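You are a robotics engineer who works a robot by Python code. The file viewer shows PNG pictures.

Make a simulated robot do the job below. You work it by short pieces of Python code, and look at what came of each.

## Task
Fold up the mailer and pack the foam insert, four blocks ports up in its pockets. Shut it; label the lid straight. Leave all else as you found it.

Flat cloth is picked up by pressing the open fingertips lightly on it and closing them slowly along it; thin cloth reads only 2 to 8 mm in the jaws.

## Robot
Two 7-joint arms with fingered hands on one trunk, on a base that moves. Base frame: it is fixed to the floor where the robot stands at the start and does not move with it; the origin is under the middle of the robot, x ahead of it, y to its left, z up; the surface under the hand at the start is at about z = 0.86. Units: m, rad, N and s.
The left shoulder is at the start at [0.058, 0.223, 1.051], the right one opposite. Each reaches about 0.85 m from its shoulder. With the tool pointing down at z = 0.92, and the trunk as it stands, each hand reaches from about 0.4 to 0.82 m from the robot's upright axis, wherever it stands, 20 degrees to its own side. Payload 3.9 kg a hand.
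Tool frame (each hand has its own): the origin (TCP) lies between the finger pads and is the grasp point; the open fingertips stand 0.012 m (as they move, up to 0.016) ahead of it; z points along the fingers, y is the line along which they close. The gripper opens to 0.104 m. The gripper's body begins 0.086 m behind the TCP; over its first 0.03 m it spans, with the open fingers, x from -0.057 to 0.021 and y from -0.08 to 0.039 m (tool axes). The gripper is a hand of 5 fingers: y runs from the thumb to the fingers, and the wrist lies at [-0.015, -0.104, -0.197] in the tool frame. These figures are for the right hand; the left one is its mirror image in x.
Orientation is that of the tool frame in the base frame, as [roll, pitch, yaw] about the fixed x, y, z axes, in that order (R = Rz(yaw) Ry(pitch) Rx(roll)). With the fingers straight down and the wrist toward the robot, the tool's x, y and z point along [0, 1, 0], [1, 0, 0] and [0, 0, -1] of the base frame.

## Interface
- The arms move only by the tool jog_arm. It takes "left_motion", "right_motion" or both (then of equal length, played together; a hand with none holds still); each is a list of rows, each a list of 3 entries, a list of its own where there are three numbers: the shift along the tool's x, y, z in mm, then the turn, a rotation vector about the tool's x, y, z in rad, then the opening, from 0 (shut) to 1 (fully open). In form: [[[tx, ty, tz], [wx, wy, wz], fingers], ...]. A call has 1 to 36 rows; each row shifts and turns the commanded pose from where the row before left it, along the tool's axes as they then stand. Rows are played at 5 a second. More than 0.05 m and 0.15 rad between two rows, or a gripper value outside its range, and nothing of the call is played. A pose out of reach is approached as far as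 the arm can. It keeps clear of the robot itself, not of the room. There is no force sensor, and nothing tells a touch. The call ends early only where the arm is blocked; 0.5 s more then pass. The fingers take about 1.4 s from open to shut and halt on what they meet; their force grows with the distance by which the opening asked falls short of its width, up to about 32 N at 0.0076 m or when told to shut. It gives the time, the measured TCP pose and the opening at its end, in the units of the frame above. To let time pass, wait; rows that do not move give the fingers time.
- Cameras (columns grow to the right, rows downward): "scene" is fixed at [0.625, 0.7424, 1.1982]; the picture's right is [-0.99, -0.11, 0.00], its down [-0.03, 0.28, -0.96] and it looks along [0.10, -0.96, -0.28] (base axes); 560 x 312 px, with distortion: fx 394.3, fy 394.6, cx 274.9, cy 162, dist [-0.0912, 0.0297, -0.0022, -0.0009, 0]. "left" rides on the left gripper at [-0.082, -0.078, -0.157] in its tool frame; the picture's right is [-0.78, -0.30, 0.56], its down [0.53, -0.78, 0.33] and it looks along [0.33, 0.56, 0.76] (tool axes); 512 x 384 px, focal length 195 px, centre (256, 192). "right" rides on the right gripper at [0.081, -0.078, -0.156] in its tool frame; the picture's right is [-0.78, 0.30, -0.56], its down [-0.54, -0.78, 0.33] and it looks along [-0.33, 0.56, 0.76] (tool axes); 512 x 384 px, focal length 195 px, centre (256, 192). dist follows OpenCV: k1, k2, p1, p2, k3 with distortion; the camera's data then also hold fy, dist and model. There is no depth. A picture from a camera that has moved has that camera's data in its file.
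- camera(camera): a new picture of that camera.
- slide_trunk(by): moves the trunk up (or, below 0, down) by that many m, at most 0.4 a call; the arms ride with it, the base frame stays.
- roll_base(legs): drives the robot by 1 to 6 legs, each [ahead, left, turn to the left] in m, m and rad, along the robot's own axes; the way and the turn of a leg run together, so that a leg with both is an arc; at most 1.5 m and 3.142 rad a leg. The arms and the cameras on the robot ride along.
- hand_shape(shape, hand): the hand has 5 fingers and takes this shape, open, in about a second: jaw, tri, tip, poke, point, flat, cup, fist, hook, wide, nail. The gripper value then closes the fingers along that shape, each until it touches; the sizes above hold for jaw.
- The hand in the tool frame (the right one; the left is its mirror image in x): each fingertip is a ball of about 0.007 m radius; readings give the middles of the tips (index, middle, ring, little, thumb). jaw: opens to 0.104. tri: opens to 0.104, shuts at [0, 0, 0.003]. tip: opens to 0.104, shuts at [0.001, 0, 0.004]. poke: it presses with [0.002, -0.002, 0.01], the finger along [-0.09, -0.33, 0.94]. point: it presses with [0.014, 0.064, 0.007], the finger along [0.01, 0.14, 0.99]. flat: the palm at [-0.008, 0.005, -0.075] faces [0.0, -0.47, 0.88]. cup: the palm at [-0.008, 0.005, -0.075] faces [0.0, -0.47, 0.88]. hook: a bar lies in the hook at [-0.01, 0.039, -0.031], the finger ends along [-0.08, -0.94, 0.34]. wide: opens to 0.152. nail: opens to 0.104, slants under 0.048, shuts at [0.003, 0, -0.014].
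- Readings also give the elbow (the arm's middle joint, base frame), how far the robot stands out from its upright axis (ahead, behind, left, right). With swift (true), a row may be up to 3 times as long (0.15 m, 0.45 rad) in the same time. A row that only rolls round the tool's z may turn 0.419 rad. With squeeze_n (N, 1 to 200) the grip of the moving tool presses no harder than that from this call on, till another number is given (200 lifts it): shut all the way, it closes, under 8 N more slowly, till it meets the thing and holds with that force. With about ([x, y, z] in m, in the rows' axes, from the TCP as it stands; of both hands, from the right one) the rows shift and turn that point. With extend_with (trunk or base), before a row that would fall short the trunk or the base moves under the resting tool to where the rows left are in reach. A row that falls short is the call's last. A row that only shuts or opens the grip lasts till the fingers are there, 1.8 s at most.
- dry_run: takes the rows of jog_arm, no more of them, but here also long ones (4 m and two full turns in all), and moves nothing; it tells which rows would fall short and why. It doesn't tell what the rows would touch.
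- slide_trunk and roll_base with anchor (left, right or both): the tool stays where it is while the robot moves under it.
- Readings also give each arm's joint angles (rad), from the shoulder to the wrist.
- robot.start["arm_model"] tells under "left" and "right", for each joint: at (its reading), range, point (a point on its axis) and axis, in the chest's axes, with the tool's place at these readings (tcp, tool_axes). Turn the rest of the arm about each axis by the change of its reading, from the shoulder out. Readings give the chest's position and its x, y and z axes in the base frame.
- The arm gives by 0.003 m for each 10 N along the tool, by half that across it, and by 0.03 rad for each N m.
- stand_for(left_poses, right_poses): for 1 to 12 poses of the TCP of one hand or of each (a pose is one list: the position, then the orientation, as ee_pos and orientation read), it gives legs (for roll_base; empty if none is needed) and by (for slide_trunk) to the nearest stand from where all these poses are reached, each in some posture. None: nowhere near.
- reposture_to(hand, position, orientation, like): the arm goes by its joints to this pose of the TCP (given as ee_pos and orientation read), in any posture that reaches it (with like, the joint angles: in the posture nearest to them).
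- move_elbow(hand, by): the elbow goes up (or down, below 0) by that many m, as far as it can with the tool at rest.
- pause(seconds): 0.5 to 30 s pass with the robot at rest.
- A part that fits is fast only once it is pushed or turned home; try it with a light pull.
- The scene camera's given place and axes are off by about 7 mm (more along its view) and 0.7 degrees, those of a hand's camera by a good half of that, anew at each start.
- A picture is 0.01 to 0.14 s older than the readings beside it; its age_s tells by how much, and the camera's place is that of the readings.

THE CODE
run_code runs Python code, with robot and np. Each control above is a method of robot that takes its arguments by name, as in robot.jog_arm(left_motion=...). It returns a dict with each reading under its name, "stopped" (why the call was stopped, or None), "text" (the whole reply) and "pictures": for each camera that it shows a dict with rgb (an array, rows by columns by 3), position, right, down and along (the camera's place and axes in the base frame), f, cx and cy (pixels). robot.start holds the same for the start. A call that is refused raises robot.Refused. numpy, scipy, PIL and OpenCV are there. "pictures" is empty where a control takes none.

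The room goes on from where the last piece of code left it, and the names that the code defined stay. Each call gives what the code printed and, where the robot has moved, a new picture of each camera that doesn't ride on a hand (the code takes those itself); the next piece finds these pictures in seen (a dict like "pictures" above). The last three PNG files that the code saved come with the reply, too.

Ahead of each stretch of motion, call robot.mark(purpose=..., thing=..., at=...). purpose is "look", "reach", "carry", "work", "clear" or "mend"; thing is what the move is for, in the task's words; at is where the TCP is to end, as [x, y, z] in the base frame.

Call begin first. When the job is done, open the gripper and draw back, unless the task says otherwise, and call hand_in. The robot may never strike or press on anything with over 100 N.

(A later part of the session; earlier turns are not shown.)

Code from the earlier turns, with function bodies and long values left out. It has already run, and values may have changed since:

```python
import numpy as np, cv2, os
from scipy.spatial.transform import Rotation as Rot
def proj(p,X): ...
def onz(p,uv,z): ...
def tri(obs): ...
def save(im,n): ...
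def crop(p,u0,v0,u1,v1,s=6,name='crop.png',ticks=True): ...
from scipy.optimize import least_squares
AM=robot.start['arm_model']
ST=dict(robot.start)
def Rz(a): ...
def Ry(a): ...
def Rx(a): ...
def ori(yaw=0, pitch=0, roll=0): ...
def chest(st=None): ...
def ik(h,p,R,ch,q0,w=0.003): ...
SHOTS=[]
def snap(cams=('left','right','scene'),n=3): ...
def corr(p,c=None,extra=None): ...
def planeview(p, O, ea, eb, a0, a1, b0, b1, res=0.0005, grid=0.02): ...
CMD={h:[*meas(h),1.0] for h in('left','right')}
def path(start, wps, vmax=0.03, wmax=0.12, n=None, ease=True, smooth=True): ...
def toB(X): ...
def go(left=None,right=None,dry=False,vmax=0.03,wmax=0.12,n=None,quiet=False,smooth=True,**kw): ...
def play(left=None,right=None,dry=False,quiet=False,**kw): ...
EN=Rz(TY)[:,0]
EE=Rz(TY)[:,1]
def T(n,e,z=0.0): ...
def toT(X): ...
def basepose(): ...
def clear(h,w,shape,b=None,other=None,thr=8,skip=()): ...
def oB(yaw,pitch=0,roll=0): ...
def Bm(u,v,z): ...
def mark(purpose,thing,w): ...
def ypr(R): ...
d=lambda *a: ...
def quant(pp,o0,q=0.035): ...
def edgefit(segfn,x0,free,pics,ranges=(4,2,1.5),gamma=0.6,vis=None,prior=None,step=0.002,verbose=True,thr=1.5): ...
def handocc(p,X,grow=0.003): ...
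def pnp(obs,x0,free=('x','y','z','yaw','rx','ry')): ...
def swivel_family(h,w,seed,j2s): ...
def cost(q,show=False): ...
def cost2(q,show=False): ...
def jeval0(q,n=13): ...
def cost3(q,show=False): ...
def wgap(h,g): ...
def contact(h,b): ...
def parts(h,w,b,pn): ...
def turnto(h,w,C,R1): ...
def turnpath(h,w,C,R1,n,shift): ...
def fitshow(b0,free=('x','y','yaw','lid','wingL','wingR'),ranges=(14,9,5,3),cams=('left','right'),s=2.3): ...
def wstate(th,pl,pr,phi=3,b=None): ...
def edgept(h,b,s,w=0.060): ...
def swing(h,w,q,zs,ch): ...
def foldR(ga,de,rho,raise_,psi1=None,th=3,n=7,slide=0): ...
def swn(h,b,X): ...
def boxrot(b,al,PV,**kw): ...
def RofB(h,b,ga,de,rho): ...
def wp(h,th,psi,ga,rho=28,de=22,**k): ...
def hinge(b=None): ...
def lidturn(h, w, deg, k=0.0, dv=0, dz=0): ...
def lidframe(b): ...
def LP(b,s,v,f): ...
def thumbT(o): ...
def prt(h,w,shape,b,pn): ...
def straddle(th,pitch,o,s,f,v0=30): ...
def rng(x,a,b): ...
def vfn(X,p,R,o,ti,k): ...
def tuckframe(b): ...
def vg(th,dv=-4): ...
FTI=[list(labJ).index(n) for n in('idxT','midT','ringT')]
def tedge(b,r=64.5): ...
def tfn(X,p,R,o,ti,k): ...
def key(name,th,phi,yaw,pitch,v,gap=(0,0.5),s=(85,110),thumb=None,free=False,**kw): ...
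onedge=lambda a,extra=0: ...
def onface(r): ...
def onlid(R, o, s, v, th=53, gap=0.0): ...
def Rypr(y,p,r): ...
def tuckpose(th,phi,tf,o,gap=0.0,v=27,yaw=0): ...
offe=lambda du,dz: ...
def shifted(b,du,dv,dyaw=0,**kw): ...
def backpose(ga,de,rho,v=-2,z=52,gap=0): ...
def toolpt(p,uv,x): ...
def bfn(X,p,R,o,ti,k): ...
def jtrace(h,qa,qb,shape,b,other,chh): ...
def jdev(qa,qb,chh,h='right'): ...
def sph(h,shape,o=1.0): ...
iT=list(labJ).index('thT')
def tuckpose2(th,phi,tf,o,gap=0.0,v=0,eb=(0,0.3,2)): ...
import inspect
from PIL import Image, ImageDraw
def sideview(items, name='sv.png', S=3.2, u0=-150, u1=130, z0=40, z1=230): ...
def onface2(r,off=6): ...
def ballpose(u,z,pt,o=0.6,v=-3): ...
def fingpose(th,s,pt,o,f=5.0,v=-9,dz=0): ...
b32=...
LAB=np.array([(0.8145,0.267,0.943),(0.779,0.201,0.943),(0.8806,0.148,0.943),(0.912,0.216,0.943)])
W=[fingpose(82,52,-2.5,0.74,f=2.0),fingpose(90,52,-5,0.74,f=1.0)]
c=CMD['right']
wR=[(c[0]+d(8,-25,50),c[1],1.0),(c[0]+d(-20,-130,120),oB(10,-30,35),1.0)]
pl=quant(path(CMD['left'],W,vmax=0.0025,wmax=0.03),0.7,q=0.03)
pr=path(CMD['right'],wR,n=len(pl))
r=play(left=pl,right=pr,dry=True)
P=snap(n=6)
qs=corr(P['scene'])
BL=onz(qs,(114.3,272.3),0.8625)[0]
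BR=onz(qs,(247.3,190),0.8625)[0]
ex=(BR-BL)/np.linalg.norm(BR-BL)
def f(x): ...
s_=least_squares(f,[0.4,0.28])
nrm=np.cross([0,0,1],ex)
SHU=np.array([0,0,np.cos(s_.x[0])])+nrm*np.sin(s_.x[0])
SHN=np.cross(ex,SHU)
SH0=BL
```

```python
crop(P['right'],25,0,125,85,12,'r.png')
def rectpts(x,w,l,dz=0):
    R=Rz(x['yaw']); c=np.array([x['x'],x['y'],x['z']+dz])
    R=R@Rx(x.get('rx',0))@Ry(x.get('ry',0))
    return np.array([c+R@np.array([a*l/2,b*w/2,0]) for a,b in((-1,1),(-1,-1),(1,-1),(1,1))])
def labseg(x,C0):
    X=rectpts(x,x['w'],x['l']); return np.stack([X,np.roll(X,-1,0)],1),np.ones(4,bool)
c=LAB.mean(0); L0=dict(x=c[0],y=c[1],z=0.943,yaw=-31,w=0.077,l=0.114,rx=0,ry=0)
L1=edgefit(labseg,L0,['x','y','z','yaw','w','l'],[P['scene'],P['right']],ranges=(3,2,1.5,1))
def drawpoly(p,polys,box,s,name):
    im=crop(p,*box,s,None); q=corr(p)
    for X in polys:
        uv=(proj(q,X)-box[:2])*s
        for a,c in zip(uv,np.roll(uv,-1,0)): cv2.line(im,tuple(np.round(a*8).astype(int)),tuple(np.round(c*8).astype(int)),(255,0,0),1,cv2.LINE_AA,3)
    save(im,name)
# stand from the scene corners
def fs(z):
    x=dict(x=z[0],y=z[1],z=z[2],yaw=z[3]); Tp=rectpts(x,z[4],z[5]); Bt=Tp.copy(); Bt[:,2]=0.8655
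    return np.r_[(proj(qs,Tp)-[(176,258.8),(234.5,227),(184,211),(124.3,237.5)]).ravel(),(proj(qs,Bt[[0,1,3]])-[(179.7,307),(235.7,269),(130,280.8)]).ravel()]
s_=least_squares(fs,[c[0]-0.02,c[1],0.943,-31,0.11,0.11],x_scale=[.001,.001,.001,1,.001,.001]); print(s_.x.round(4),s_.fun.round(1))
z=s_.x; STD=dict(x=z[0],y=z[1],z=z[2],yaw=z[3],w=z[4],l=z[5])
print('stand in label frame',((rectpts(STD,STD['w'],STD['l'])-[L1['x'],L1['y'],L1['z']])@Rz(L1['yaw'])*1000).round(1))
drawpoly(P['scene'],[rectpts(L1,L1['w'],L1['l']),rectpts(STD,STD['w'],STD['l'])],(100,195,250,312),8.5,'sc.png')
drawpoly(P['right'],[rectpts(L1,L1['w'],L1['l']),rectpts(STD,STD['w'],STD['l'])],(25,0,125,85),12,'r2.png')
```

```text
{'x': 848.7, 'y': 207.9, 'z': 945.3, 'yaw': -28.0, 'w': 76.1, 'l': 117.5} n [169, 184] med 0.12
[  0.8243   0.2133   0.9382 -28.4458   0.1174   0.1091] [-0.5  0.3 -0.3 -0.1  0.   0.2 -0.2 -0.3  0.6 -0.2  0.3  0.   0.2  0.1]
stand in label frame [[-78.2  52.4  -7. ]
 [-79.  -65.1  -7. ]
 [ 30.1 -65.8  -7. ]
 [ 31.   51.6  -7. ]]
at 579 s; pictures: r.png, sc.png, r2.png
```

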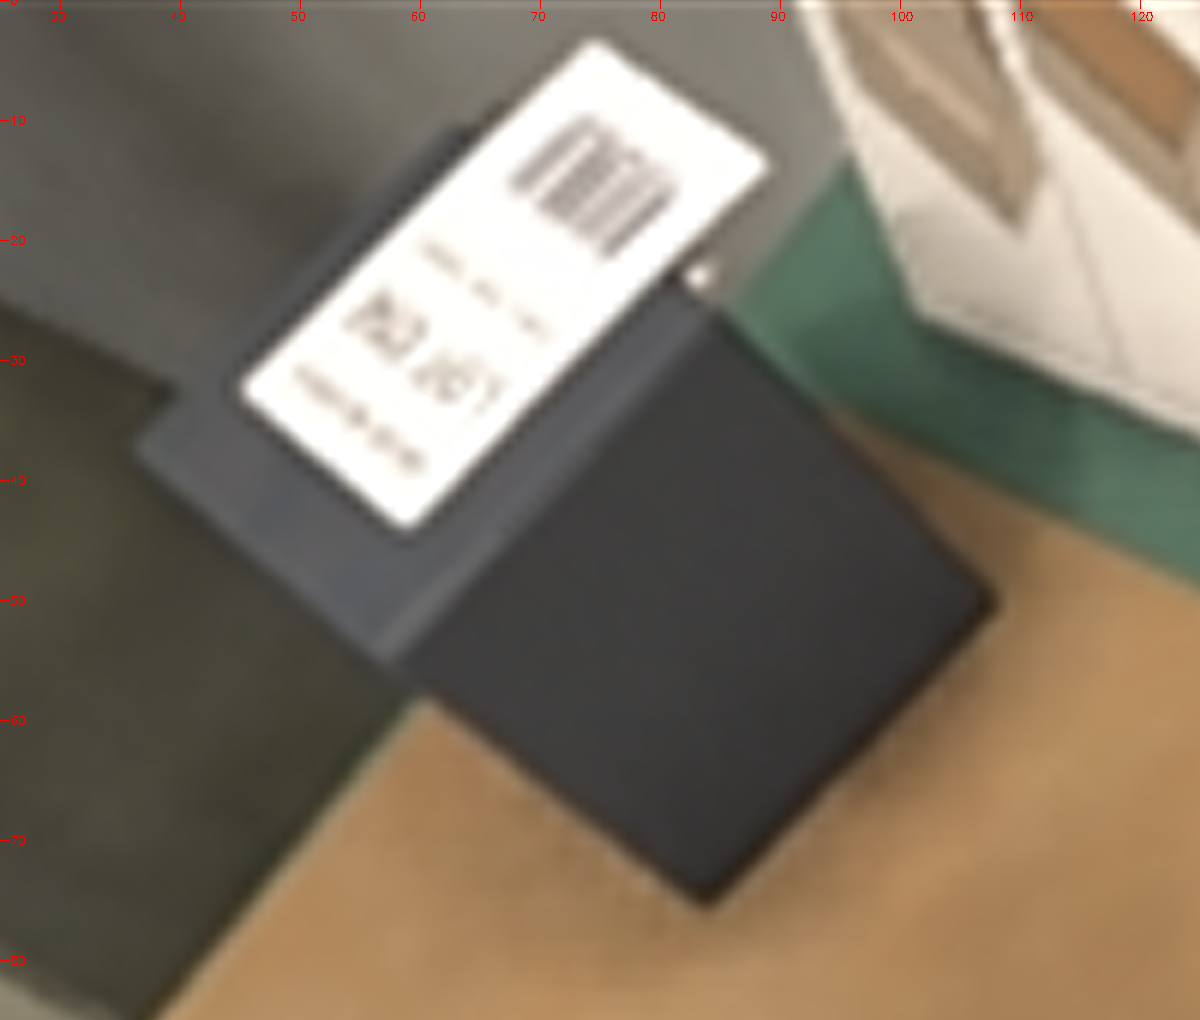

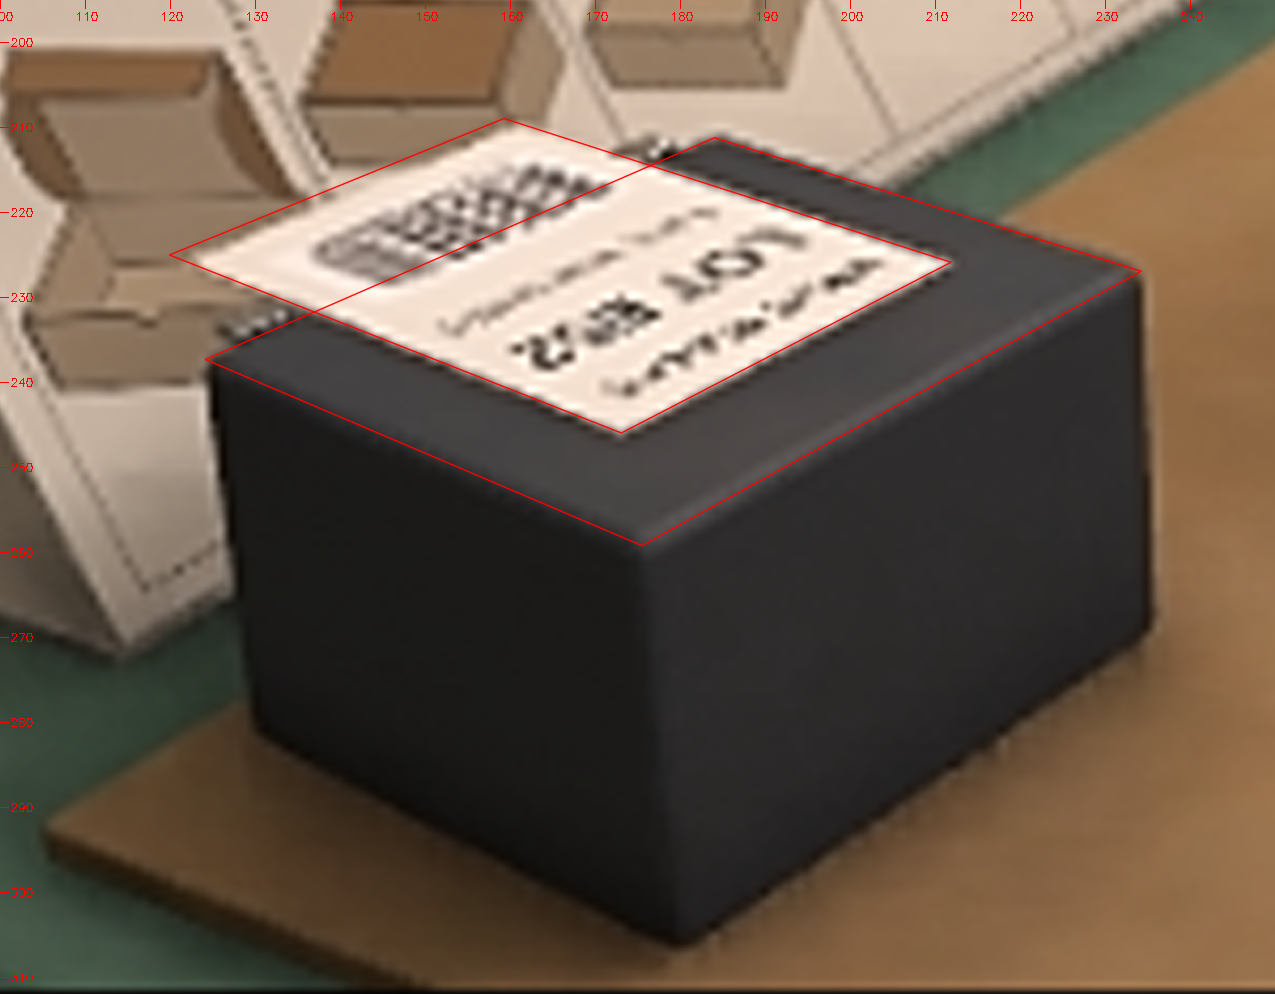

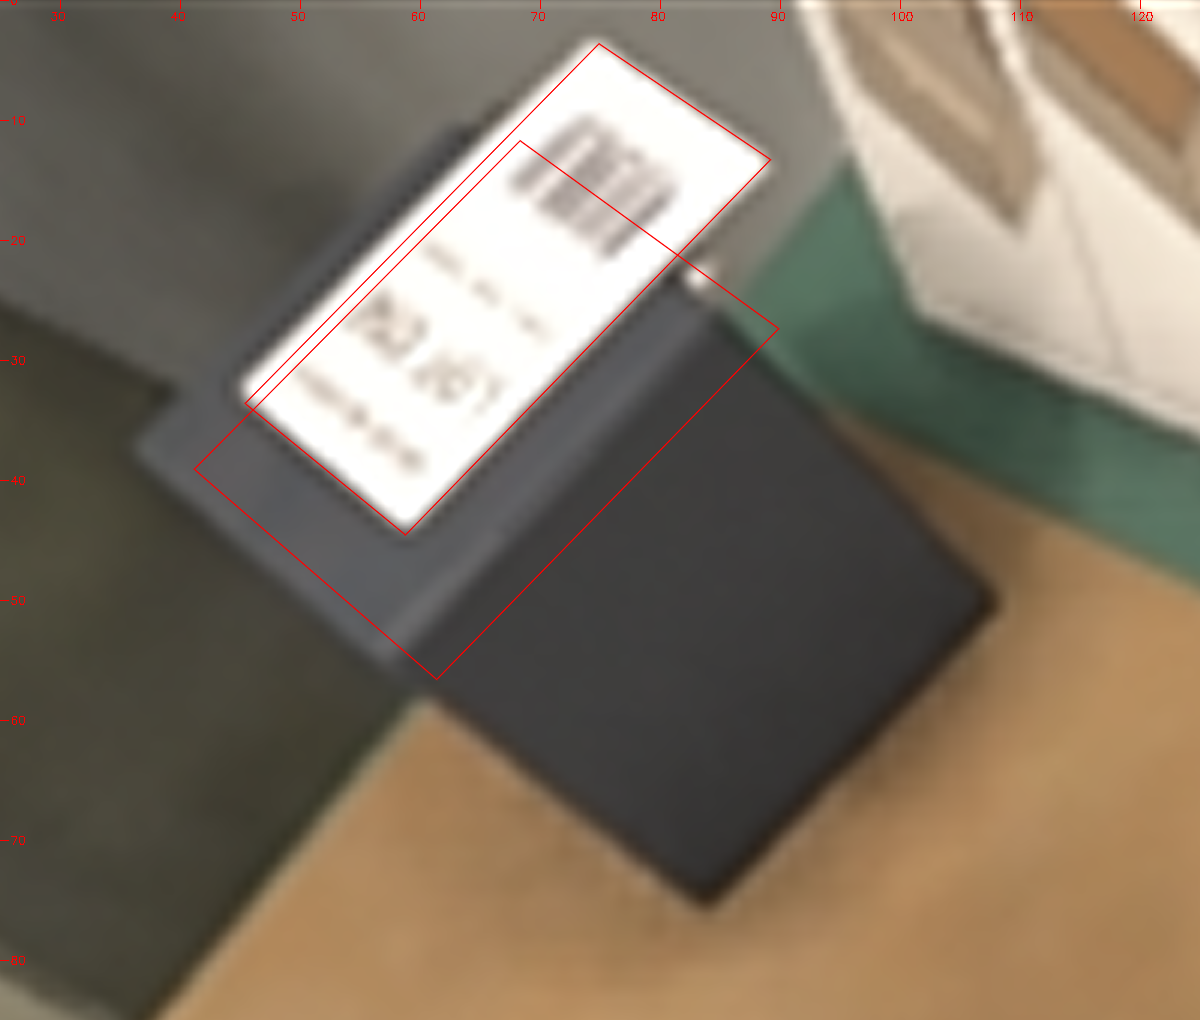

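```python
def Lm(a,b_,z,L=None):
    L=L or L1; return np.array([L['x'],L['y'],L['z']])+Rz(L['yaw'])@np.array([a,b_,z])/1000
def tolist(w): return [float(x) for x in np.r_[w[0],Rot.from_matrix(w[1]).as_euler('xyz')]]
for roll in (0,15,25):
    g=(Lm(43,0,2),ori(L1['yaw']-90,0,roll),0.6); pl_=(Bm(43,-20,82),oB(-90,0,roll-5),0.6)
    r=robot.stand_for(left_poses=[tolist(g),tolist((g[0]+[0,0,0.06],g[1])),tolist(pl_)]); print(roll,r['text'][:300])
print(ST['left_joint angles'],ST['chest position'],ST['trunk travel left (down, up)'])
print([j['range'] for j in robot.start['arm_model']['left']['joints']] if 'joints' in robot.start['arm_model']['left'] else robot.start['arm_model']['left'])
```

```text
0 legs: [[0.0, 0.075, 0.0], [0.0, 0.0, -1.047]]
by: 0.0
15 legs: [[0.0, 0.075, 0.0], [0.0, 0.0, -0.524]]
by: 0.0
25 legs: [[0.0, 0.075, 0.0], [0.0, 0.0, -0.524]]
by: 0.0
[1.51, -0.033, -1.564, 1.548, 0.897, -1.538, 1.51] [0.1, 0.054, 1.1796] [-0.293, 0.098]
{'at': [1.42017, 0.72833, -0.51121, 1.92178, 0.98925, -2.01184, 0.68487], 'range': [[-1.15192, 2.96706], [-0.40143, 2.56563], [-2.56563, 2.56563], [0.03491, 2.51327], [-2.86234, 2.86234], [-2.00713, 2.00713], [-3.00197, 3.00197]], 'point': [[0.0379, 0.1533, 0.0004], [0.0379, 0.2228, 0.0004], [0.1105, 0.2883, -0.0104], [0.2887, 0.4336, -0.0195], [0.3222, 0.3883, 0.0617], [0.3571, 0.2707, 0.2267], [0.3972, 0.2707, 0.189]], 'axis': [[0.0, -1.0, -0.0002], [0.1482, -0.0002, 0.989], [-0.738, -0.6657, 0.1105], [0.5017, -0.6508, -0.5699], [-0.1701, 0.5718, -0.8026], [-0.4331, -0.7749, -0.4603], [-0.7279, -0.0005, 0.6857]], 'slides': [False, False, False, False, False, False, False], 'tcp': [0.4934, 0.2558, 0.0499], 'tool_axes': [[-0.0007, 1.0, -0.0001], [0.9857, 0.0007, 0.1686], [0.1686, 0.0, -0.9857]]}
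at 579 s; pictures: scene
```

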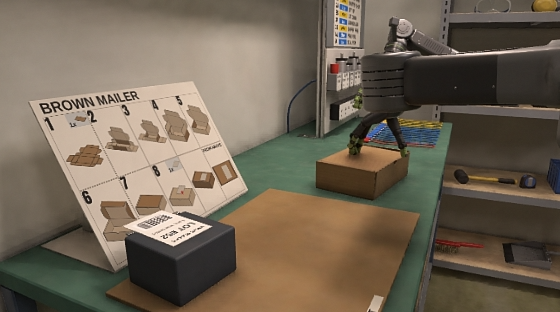

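```python
ch0=chest(); bp0=basepose(); q0=np.array(ST['left_joint angles']); print(ch0[1].round(3), toT(ch0[0]).round(3))
def chfor(n,e_,hd):
    X=T(n,e_); Rr=Rz(hd-np.degrees(bp0[2])); return (np.r_[X[:2],0]+Rr@(ch0[0]-np.r_[bp0[:2],0]),Rr@ch0[1])
rg=np.array(AM['left']['range'])
def tryik(w,ch,q):
    q,ep,er=ik('left',w[0],w[1],ch,q); q,ep,er=ik('left',w[0],w[1],ch,q,w=0.0005); return q,ep,er
for e_,hd in((0.085,-25.4),(0.2,-25.4),(0.3,-25.4),(0.4,-25.4),(0.2,-40),(0.3,-40)):
  for roll in (0,15,30):
    ch_=chfor(0.1,e_,hd)
    g=(Lm(43,0,2),ori(L1['yaw']-90,0,roll),0.6); pl_=(Bm(43,-20,82),oB(-90,0,roll-5),0.6)
    q=q0.copy()
    for t in np.linspace(0.2,1,5): q,_,_=ik('left',g[0]+[0,0,0.05],ori(-30+t*(L1['yaw']-60),0,roll*t),ch_,q)
    q,ep,er=tryik(g,ch_,q); q2=q.copy()
    for t in np.linspace(0.2,1,5): q2,_,_=ik('left',g[0]+(pl_[0]-g[0])*t,g[1],ch_,q2)
    q2,ep2,er2=tryik(pl_,ch_,q2)
    print(e_,hd,roll,'| pick',round(ep*1000,1),round(er,3),q.round(2),'| place',round(ep2*1000,1),round(er2,3),q2.round(2))
```

```text
[[ 0.902  0.432  0.032]
 [-0.431  0.902 -0.017]
 [-0.036  0.002  0.999]] [0.076 0.084 0.317]
0.085 -25.4 0 | pick 39.6 0.221 [ 1.52  0.55 -0.99  0.13  1.6  -1.63 -2.01] | place 0.0 0.0 [ 1.39 -0.23 -1.06  0.57  1.55 -1.35 -0.94]
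0.085 -25.4 15 | pick 19.9 0.111 [ 1.5   0.58 -0.94  0.13  1.67 -1.57 -2.17] | place 0.0 0.0 [ 1.3  -0.06 -1.14  1.03  1.38 -1.17 -0.77]
0.085 -25.4 30 | pick 2.4 0.013 [ 1.46  0.62 -0.89  0.13  1.78 -1.51 -2.36] | place 0.0 0.0 [ 1.22  0.03 -1.17  1.31  1.09 -1.06 -0.66]
0.2 -25.4 0 | pick 23.9 0.133 [ 1.52  0.39 -1.03  0.13  1.67 -1.62 -1.87] | place 29.7 0.153 [ 1.52 -0.38 -1.57  0.45  2.07 -1.   -0.94]
0.2 -25.4 15 | pick 2.7 0.015 [ 1.51  0.42 -1.01  0.13  1.74 -1.55 -2.03] | place 12.0 0.058 [ 1.52 -0.38 -1.57  0.54  1.88 -0.89 -0.92]
0.2 -25.4 30 | pick 0.0 0.0 [ 1.27  0.74 -0.98  0.82  1.86 -1.26 -1.89] | place 0.0 0.0 [ 1.34 -0.35 -1.23  0.76  1.17 -0.92 -0.78]
0.3 -25.4 0 | pick 16.8 0.094 [ 1.52  0.24 -1.05  0.13  1.7  -1.57 -1.74] | place 76.5 0.336 [ 1.48 -0.38 -1.57  0.62  1.96 -0.72 -0.79]
0.3 -25.4 15 | pick 0.0 0.0 [ 1.42  0.43 -1.05  0.52  1.77 -1.42 -1.7 ] | place 63.3 0.255 [ 1.47 -0.38 -1.57  0.69  1.72 -0.63 -0.75]
0.3 -25.4 30 | pick 0.0 0.0 [ 1.28  0.66 -1.07  0.99  1.8  -1.11 -1.66] | place 51.0 0.186 [ 1.44 -0.38 -1.57  0.77  1.39 -0.56 -0.64]
0.4 -25.4 0 | pick 16.4 0.092 [ 1.52  0.09 -1.05  0.13  1.69 -1.48 -1.62] | place 139.9 0.496 [ 1.43 -0.38 -1.57  0.73  1.84 -0.5  -0.67]
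0.4 -25.4 15 | pick 0.0 0.0 [ 1.42  0.28 -1.09  0.55  1.73 -1.32 -1.55] | place 131.3 0.418 [ 1.42 -0.38 -1.57  0.78  1.57 -0.44 -0.62]
0.4 -25.4 30 | pick 0.0 0.0 [ 1.32  0.51 -1.15  1.02  1.7  -1.01 -1.47] | place 123.5 0.351 [ 1.39 -0.38 -1.57  0.83  1.24 -0.38 -0.52]
0.2 -40 0 | pick 2.7 0.015 [ 1.51  0.69 -1.19  0.13  1.86 -1.74 -1.89] | place 1.4 0.007 [ 1.52 -0.33 -1.24  0.13  1.8  -1.23 -1.03]
0.2 -40 15 | pick 0.0 0.0 [ 1.31  1.05 -1.14  0.85  2.01 -1.41 -1.73] | place 0.0 0.0 [ 1.43 -0.04 -1.34  0.84  1.51 -1.   -0.66]
0.2 -40 30 | pick 0.0 0.0 [ 1.2   1.25 -1.17  1.16  2.14 -1.06 -1.84] | place 0.0 0.0 [ 1.38  0.05 -1.35  1.14  1.13 -0.91 -0.44]
0.3 -40 0 | pick 0.0 0.0 [ 1.42  0.72 -1.15  0.54  1.89 -1.6  -1.55] | place 36.8 0.185 [ 1.52 -0.38 -1.57  0.24  2.07 -0.94 -0.91]
0.3 -40 15 | pick 0.0 0.0 [ 1.31  0.97 -1.15  1.03  1.94 -1.27 -1.5 ] | place 19.9 0.094 [ 1.52 -0.38 -1.57  0.33  1.87 -0.83 -0.88]
0.3 -40 30 | pick 0.0 0.0 [ 1.24  1.14 -1.2   1.32  1.97 -0.94 -1.57] | place 3.6 0.016 [ 1.51 -0.38 -1.57  0.44  1.57 -0.73 -0.76]
at 579 s; pictures: none, as the robot has not moved
```

```python
print(ST['stands out'])
c=CMD['left']
W=[(c[0]+d(-1,2,25),c[1],0.74),(c[0]+d(0,35,75),oB(-10,-3,3),0.7)]
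r=go(left=W,vmax=0.02,dry=True)
if 'every row' in r['text']:
    mark('clear','mailer lid',W[-1])
    go(left=W,vmax=0.02)
    P=snap()
    crop(P['scene'],290,100,430,210,9,'s.png')
    crop(P['left'],150,60,460,340,4,'lc.png'); crop(P['right'],130,90,290,260,6.5,'r.png')
```

```text
[0.588, 0.37, 0.277, 0.547]
6 rows: ['every row is in reach']
left tcpB [-36.2  32.8 150.8] err [ 0.5  0.8 -0.4] rot [0.2 0.4 0.2] open 0.1072 | idx [ 22.4  17.  145. ] thumb [-94.8  43.2 153.5] | tool [-0.0059, 0.0606, 0.0019] [0.0004, -0.0596, 0.0009] elb [0.5315, 0.1073, 1.1845]
at 581 s; pictures: scene, s.png, lc.png, r.png
```

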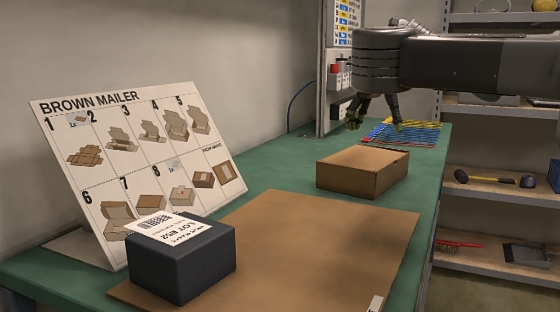

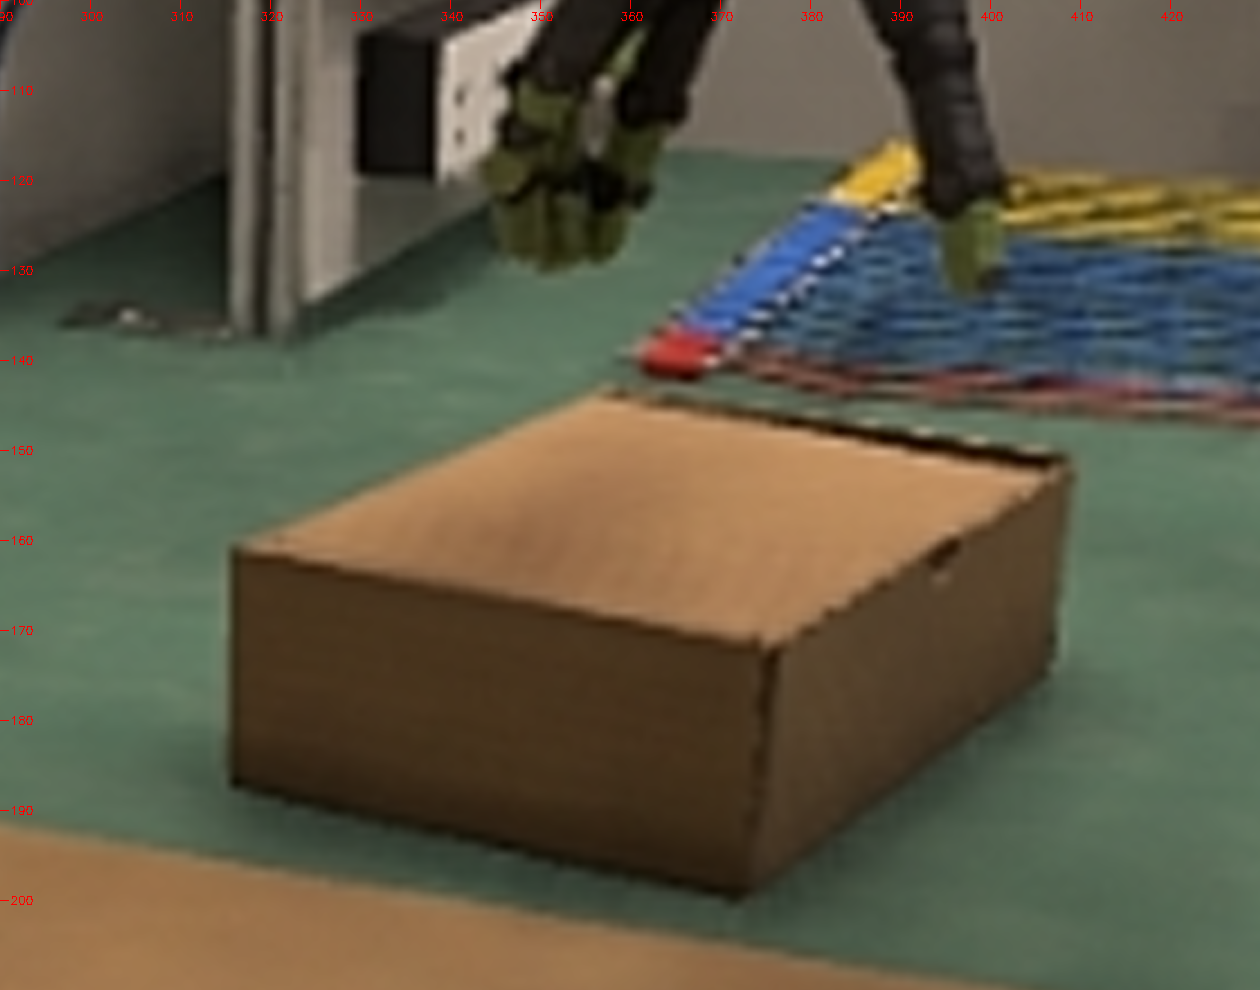

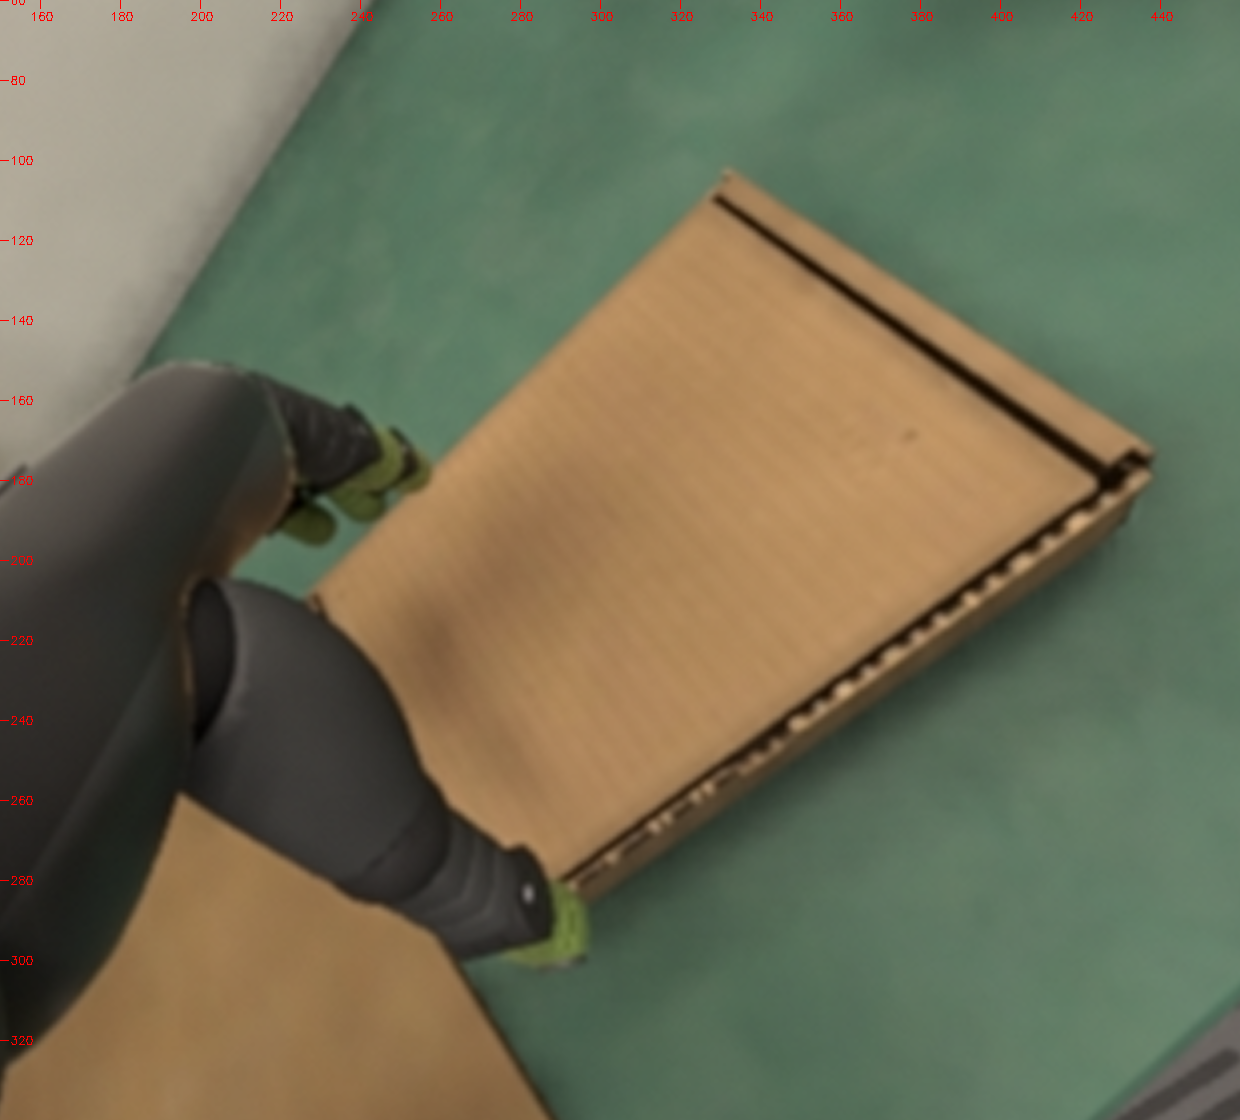

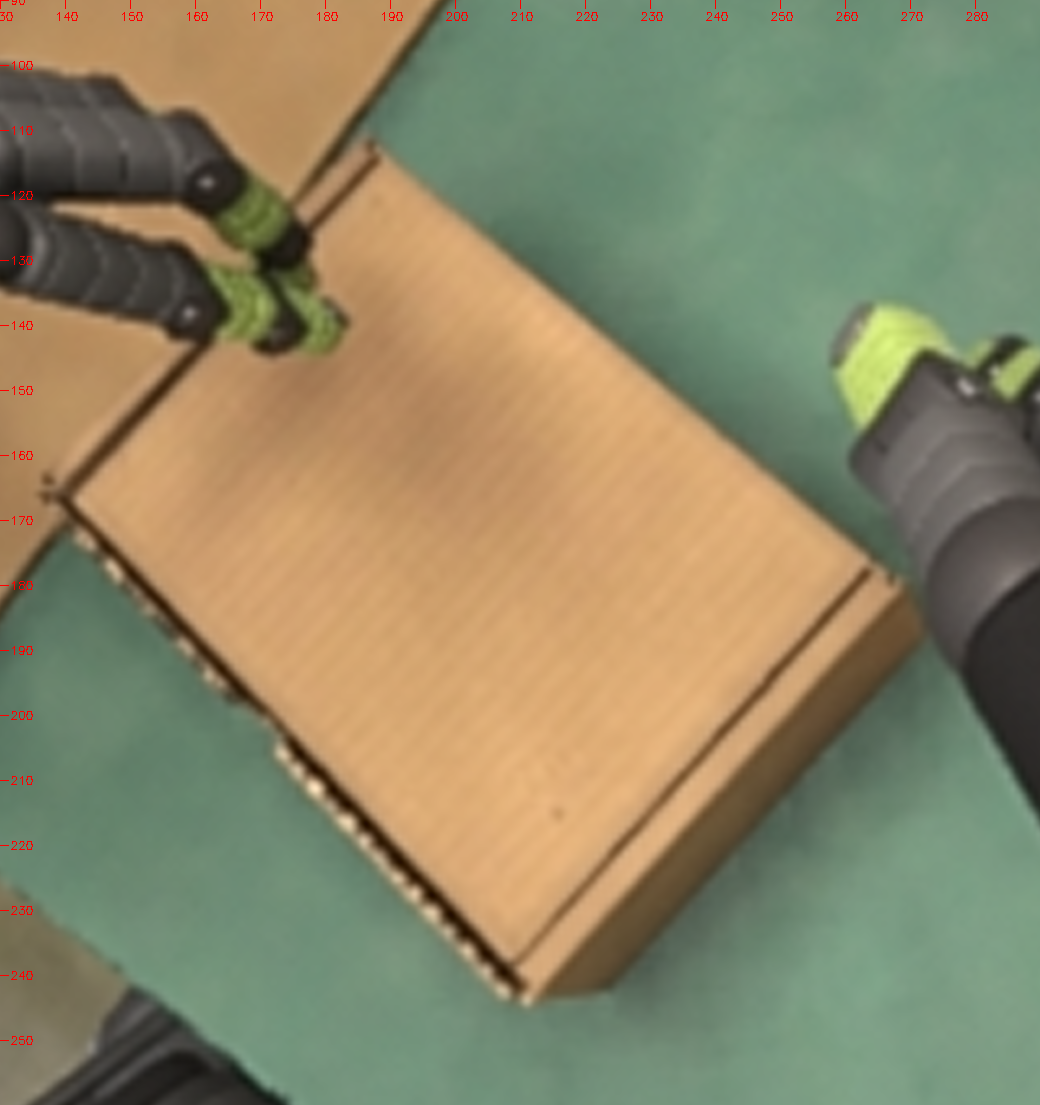

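```python
cell=SH0+ex*0.37+SHU*0.07
cand=[]
for i,S_ in enumerate(SHOTS):
    for c_,p in S_.items():
        if not isinstance(p,dict) or 'cam' not in p: continue
        try: q=corr(p); X=np.array([cell+ex*a+SHU*b_ for a,b_ in((-.03,-.03),(.03,-.03),(.03,.03),(-.03,.03))]); uv=proj(q,X)
        except Exception as e_: continue
        H,W_=p['rgb'].shape[:2]
        if np.isfinite(uv).all() and (uv>5).all() and (uv[:,0]<W_-5).all() and (uv[:,1]<H-5).all() and ((X-q['position'])@q['along']>0).all():
            if c_!='scene' and not handocc(p,X).all(): continue
            cand.append((abs(cv2.contourArea(uv.astype(np.float32))),i,c_))
cand.sort(reverse=True); print(cand[:8])
def rect(p,a0,a1,b0,b1,res=0.0003):
    A,B_=np.meshgrid(np.arange(a0,a1,res),np.arange(b1,b0,-res)); X=SH0+A[...,None]*ex+B_[...,None]*SHU
    uv=proj(corr(p),X.reshape(-1,3)).reshape(A.shape+(2,)).astype(np.float32)
    return cv2.remap(p['rgb'],uv[...,0],uv[...,1],cv2.INTER_CUBIC)
ims=[rect(SHOTS[i][c_],0.15,0.44,0.0,0.15,0.00045) for _,i,c_ in cand[:5]]+[rect(P['scene'],0.15,0.44,0.0,0.15,0.00045)]
Image.fromarray(np.vstack([np.hstack(ims[i:i+2]) for i in(0,2,4)])).save('sheet.png')
```

```text
[(2464.5096872756258, 156, 'left'), (2075.31345594459, 166, 'left'), (2068.566371512963, 165, 'left'), (2028.6102601456078, 164, 'left'), (1984.3730746874062, 163, 'left'), (1891.618727039604, 161, 'left'), (1885.1118883137242, 159, 'left'), (1872.0943503047747, 160, 'left')]
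at 581 s; pictures: sheet.png
```

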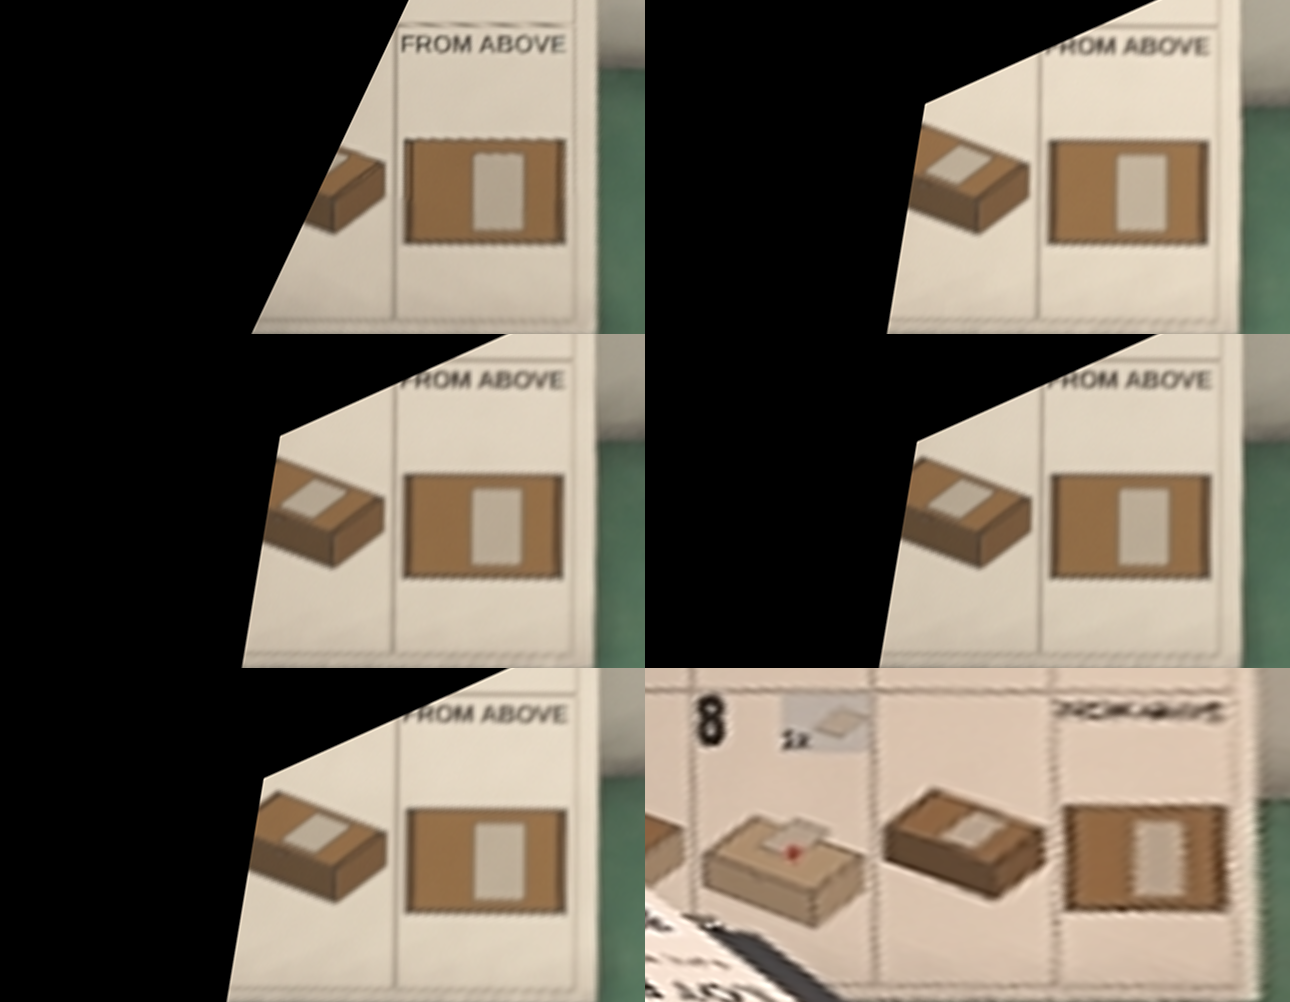

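```python
ch0=chest(); bp0=basepose(); q0=np.array(ST['left_joint angles'])
for n_,e_,hd in((0.105,0.2,-38),(0.105,0.22,-41),(0.105,0.24,-45),(0.105,0.25,-50)):
  for roll in (8,14):
    ch_=chfor(n_,e_,hd)
    g=(Lm(43,0,2),ori(L1['yaw']-90,0,roll),0.6); pl_=(Bm(43,-20,82),oB(-90,0,roll-6),0.6)
    q=q0.copy()
    for t in np.linspace(0.2,1,5): q,_,_=ik('left',g[0]+[0,0,0.05],ori(-30+t*(L1['yaw']-60),0,roll*t),ch_,q)
    q,ep,er=tryik(g,ch_,q); q2=q.copy()
    for t in np.linspace(0.2,1,5): q2,_,_=ik('left',g[0]+(pl_[0]-g[0])*t,g[1],ch_,q2)
    q2,ep2,er2=tryik(pl_,ch_,q2)
    print(e_,hd,roll,'| pick',round(ep*1000,1),round(er,3),q.round(2),'| place',round(ep2*1000,1),round(er2,3),q2.round(2))
# base outline from above, from the right camera
im=planeview(P['right'],np.r_[bp0[:2],0.25],EN,EE,-0.1,0.5,-0.45,0.45,res=0.001,grid=0.05); save(im,'base.png') if im is not None else None
Image.fromarray(SHOTS[-1]['right']['rgb']).resize((1024,768)).save('r.png')
```

```text
0.2 -38 8 | pick 0.0 0.0 [ 1.38  0.9  -1.13  0.63  1.93 -1.57 -1.73] | place 0.0 0.0 [ 1.45 -0.18 -1.27  0.58  1.64 -1.11 -0.8 ]
0.2 -38 14 | pick 0.0 0.0 [ 1.32  1.   -1.12  0.82  1.98 -1.44 -1.72] | place 0.0 0.0 [ 1.43 -0.11 -1.31  0.78  1.53 -1.04 -0.7 ]
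0.22 -41 8 | pick 0.0 0.0 [ 1.35  1.01 -1.18  0.79  2.   -1.5  -1.65] | place 0.0 0.0 [ 1.47 -0.18 -1.31  0.53  1.68 -1.09 -0.81]
0.22 -41 14 | pick 0.0 0.0 [ 1.31  1.1  -1.18  0.95  2.04 -1.37 -1.66] | place 0.0 0.0 [ 1.45 -0.1  -1.34  0.74  1.56 -1.01 -0.69]
0.24 -45 8 | pick 0.0 0.0 [ 1.35  1.14 -1.26  0.93  2.08 -1.42 -1.59] | place 0.0 0.0 [ 1.49 -0.14 -1.37  0.53  1.73 -1.06 -0.78]
0.24 -45 14 | pick 0.0 0.0 [ 1.32  1.22 -1.27  1.07  2.11 -1.28 -1.62] | place 0.0 0.0 [ 1.48 -0.06 -1.4   0.74  1.61 -0.98 -0.65]
0.25 -50 8 | pick 0.0 0.0 [ 1.4   1.3  -1.41  1.05  2.18 -1.34 -1.58] | place 0.0 0.0 [ 1.51  0.01 -1.48  0.68  1.8  -1.   -0.68]
0.25 -50 14 | pick 0.0 0.0 [ 1.4   1.37 -1.43  1.17  2.2  -1.21 -1.62] | place 0.0 0.0 [ 1.51  0.06 -1.5   0.84  1.66 -0.92 -0.57]
at 581 s; pictures: base.png, r.png
```

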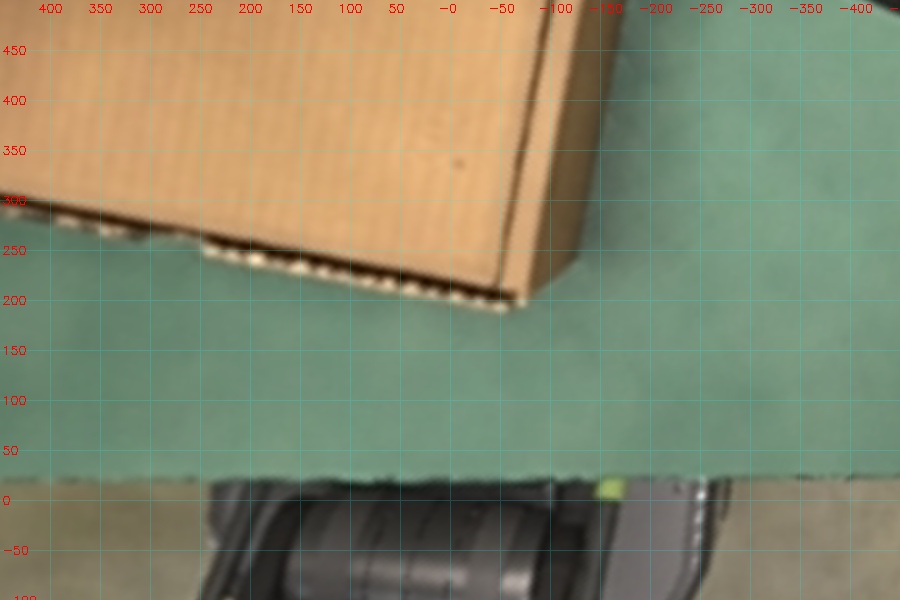

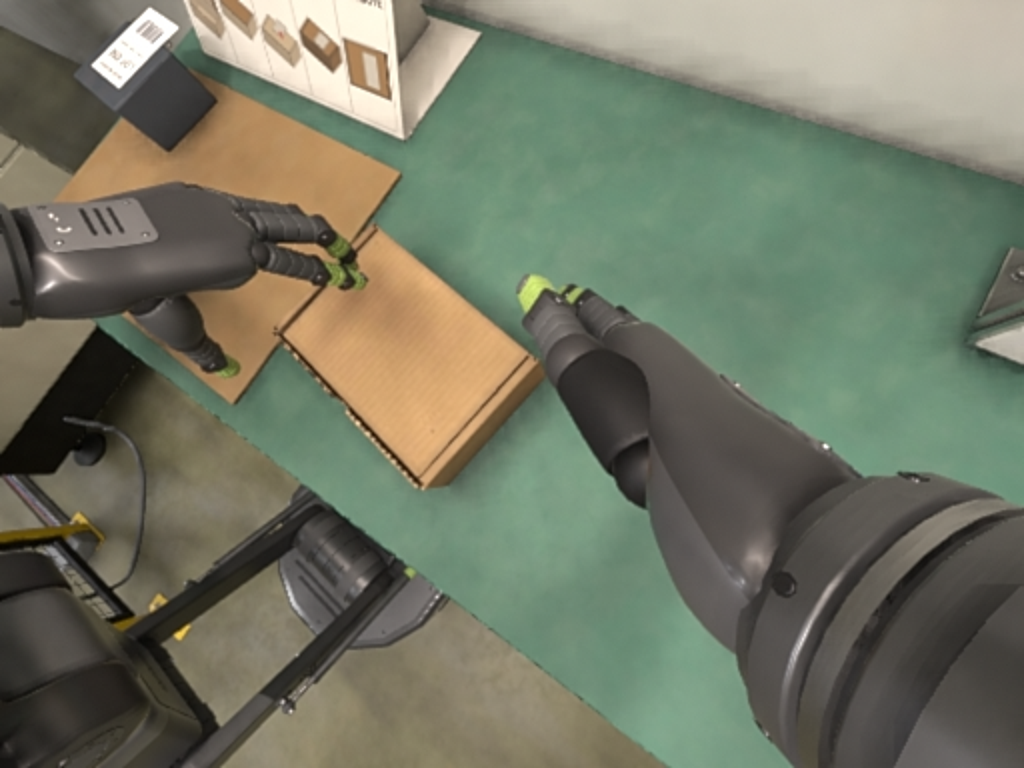

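```python
p=SHOTS[-1]['right']; q=corr(p)
for nm,uv in (('castor',(44,229)),('fence foot a',(43,265)),('fence foot b',(88,312)),('fence foot c',(78,300)),('cab corner',(28,236))):
    X=onz(q,uv,0.0)[0]; print(nm,toT(X)[:2].round(2))
crop(p,0,130,200,384,4.3,'r.png')
crop(SHOTS[-1]['left'],0,0,512,384,2.2,'l.png')
# earlier base places
print(sorted({tuple(np.round(np.r_[toT(np.r_[S_[list(S_)[0]]['st']['robot x, y, heading'][:2],0])[:2],np.degrees(S_[list(S_)[0]]['st']['robot x, y, heading'][2])],2)) for S_ in SHOTS if 'st' in S_[list(S_)[0]]}))
```

```text
castor [-0.4   1.35]
fence foot a [-0.59  1.15]
fence foot b [-0.6  0.6]
fence foot c [-0.59  0.72]
cab corner [-0.52  1.44]
[(np.float64(-0.11), np.float64(-0.18), np.float64(-28.19)), (np.float64(-0.07), np.float64(-0.41), np.float64(0.46)), (np.float64(-0.04), np.float64(-0.36), np.float64(-6.47)), (np.float64(-0.0), np.float64(0.0), np.float64(0.0)), (np.float64(0.03), np.float64(-0.24), np.float64(-19.31)), (np.float64(0.03), np.float64(0.12), np.float64(-25.78)), (np.float64(0.05), np.float64(-0.41), np.float64(-0.17)), (np.float64(0.1), np.float64(0.08), np.float64(-25.44))]
at 581 s; pictures: r.png, l.png
```

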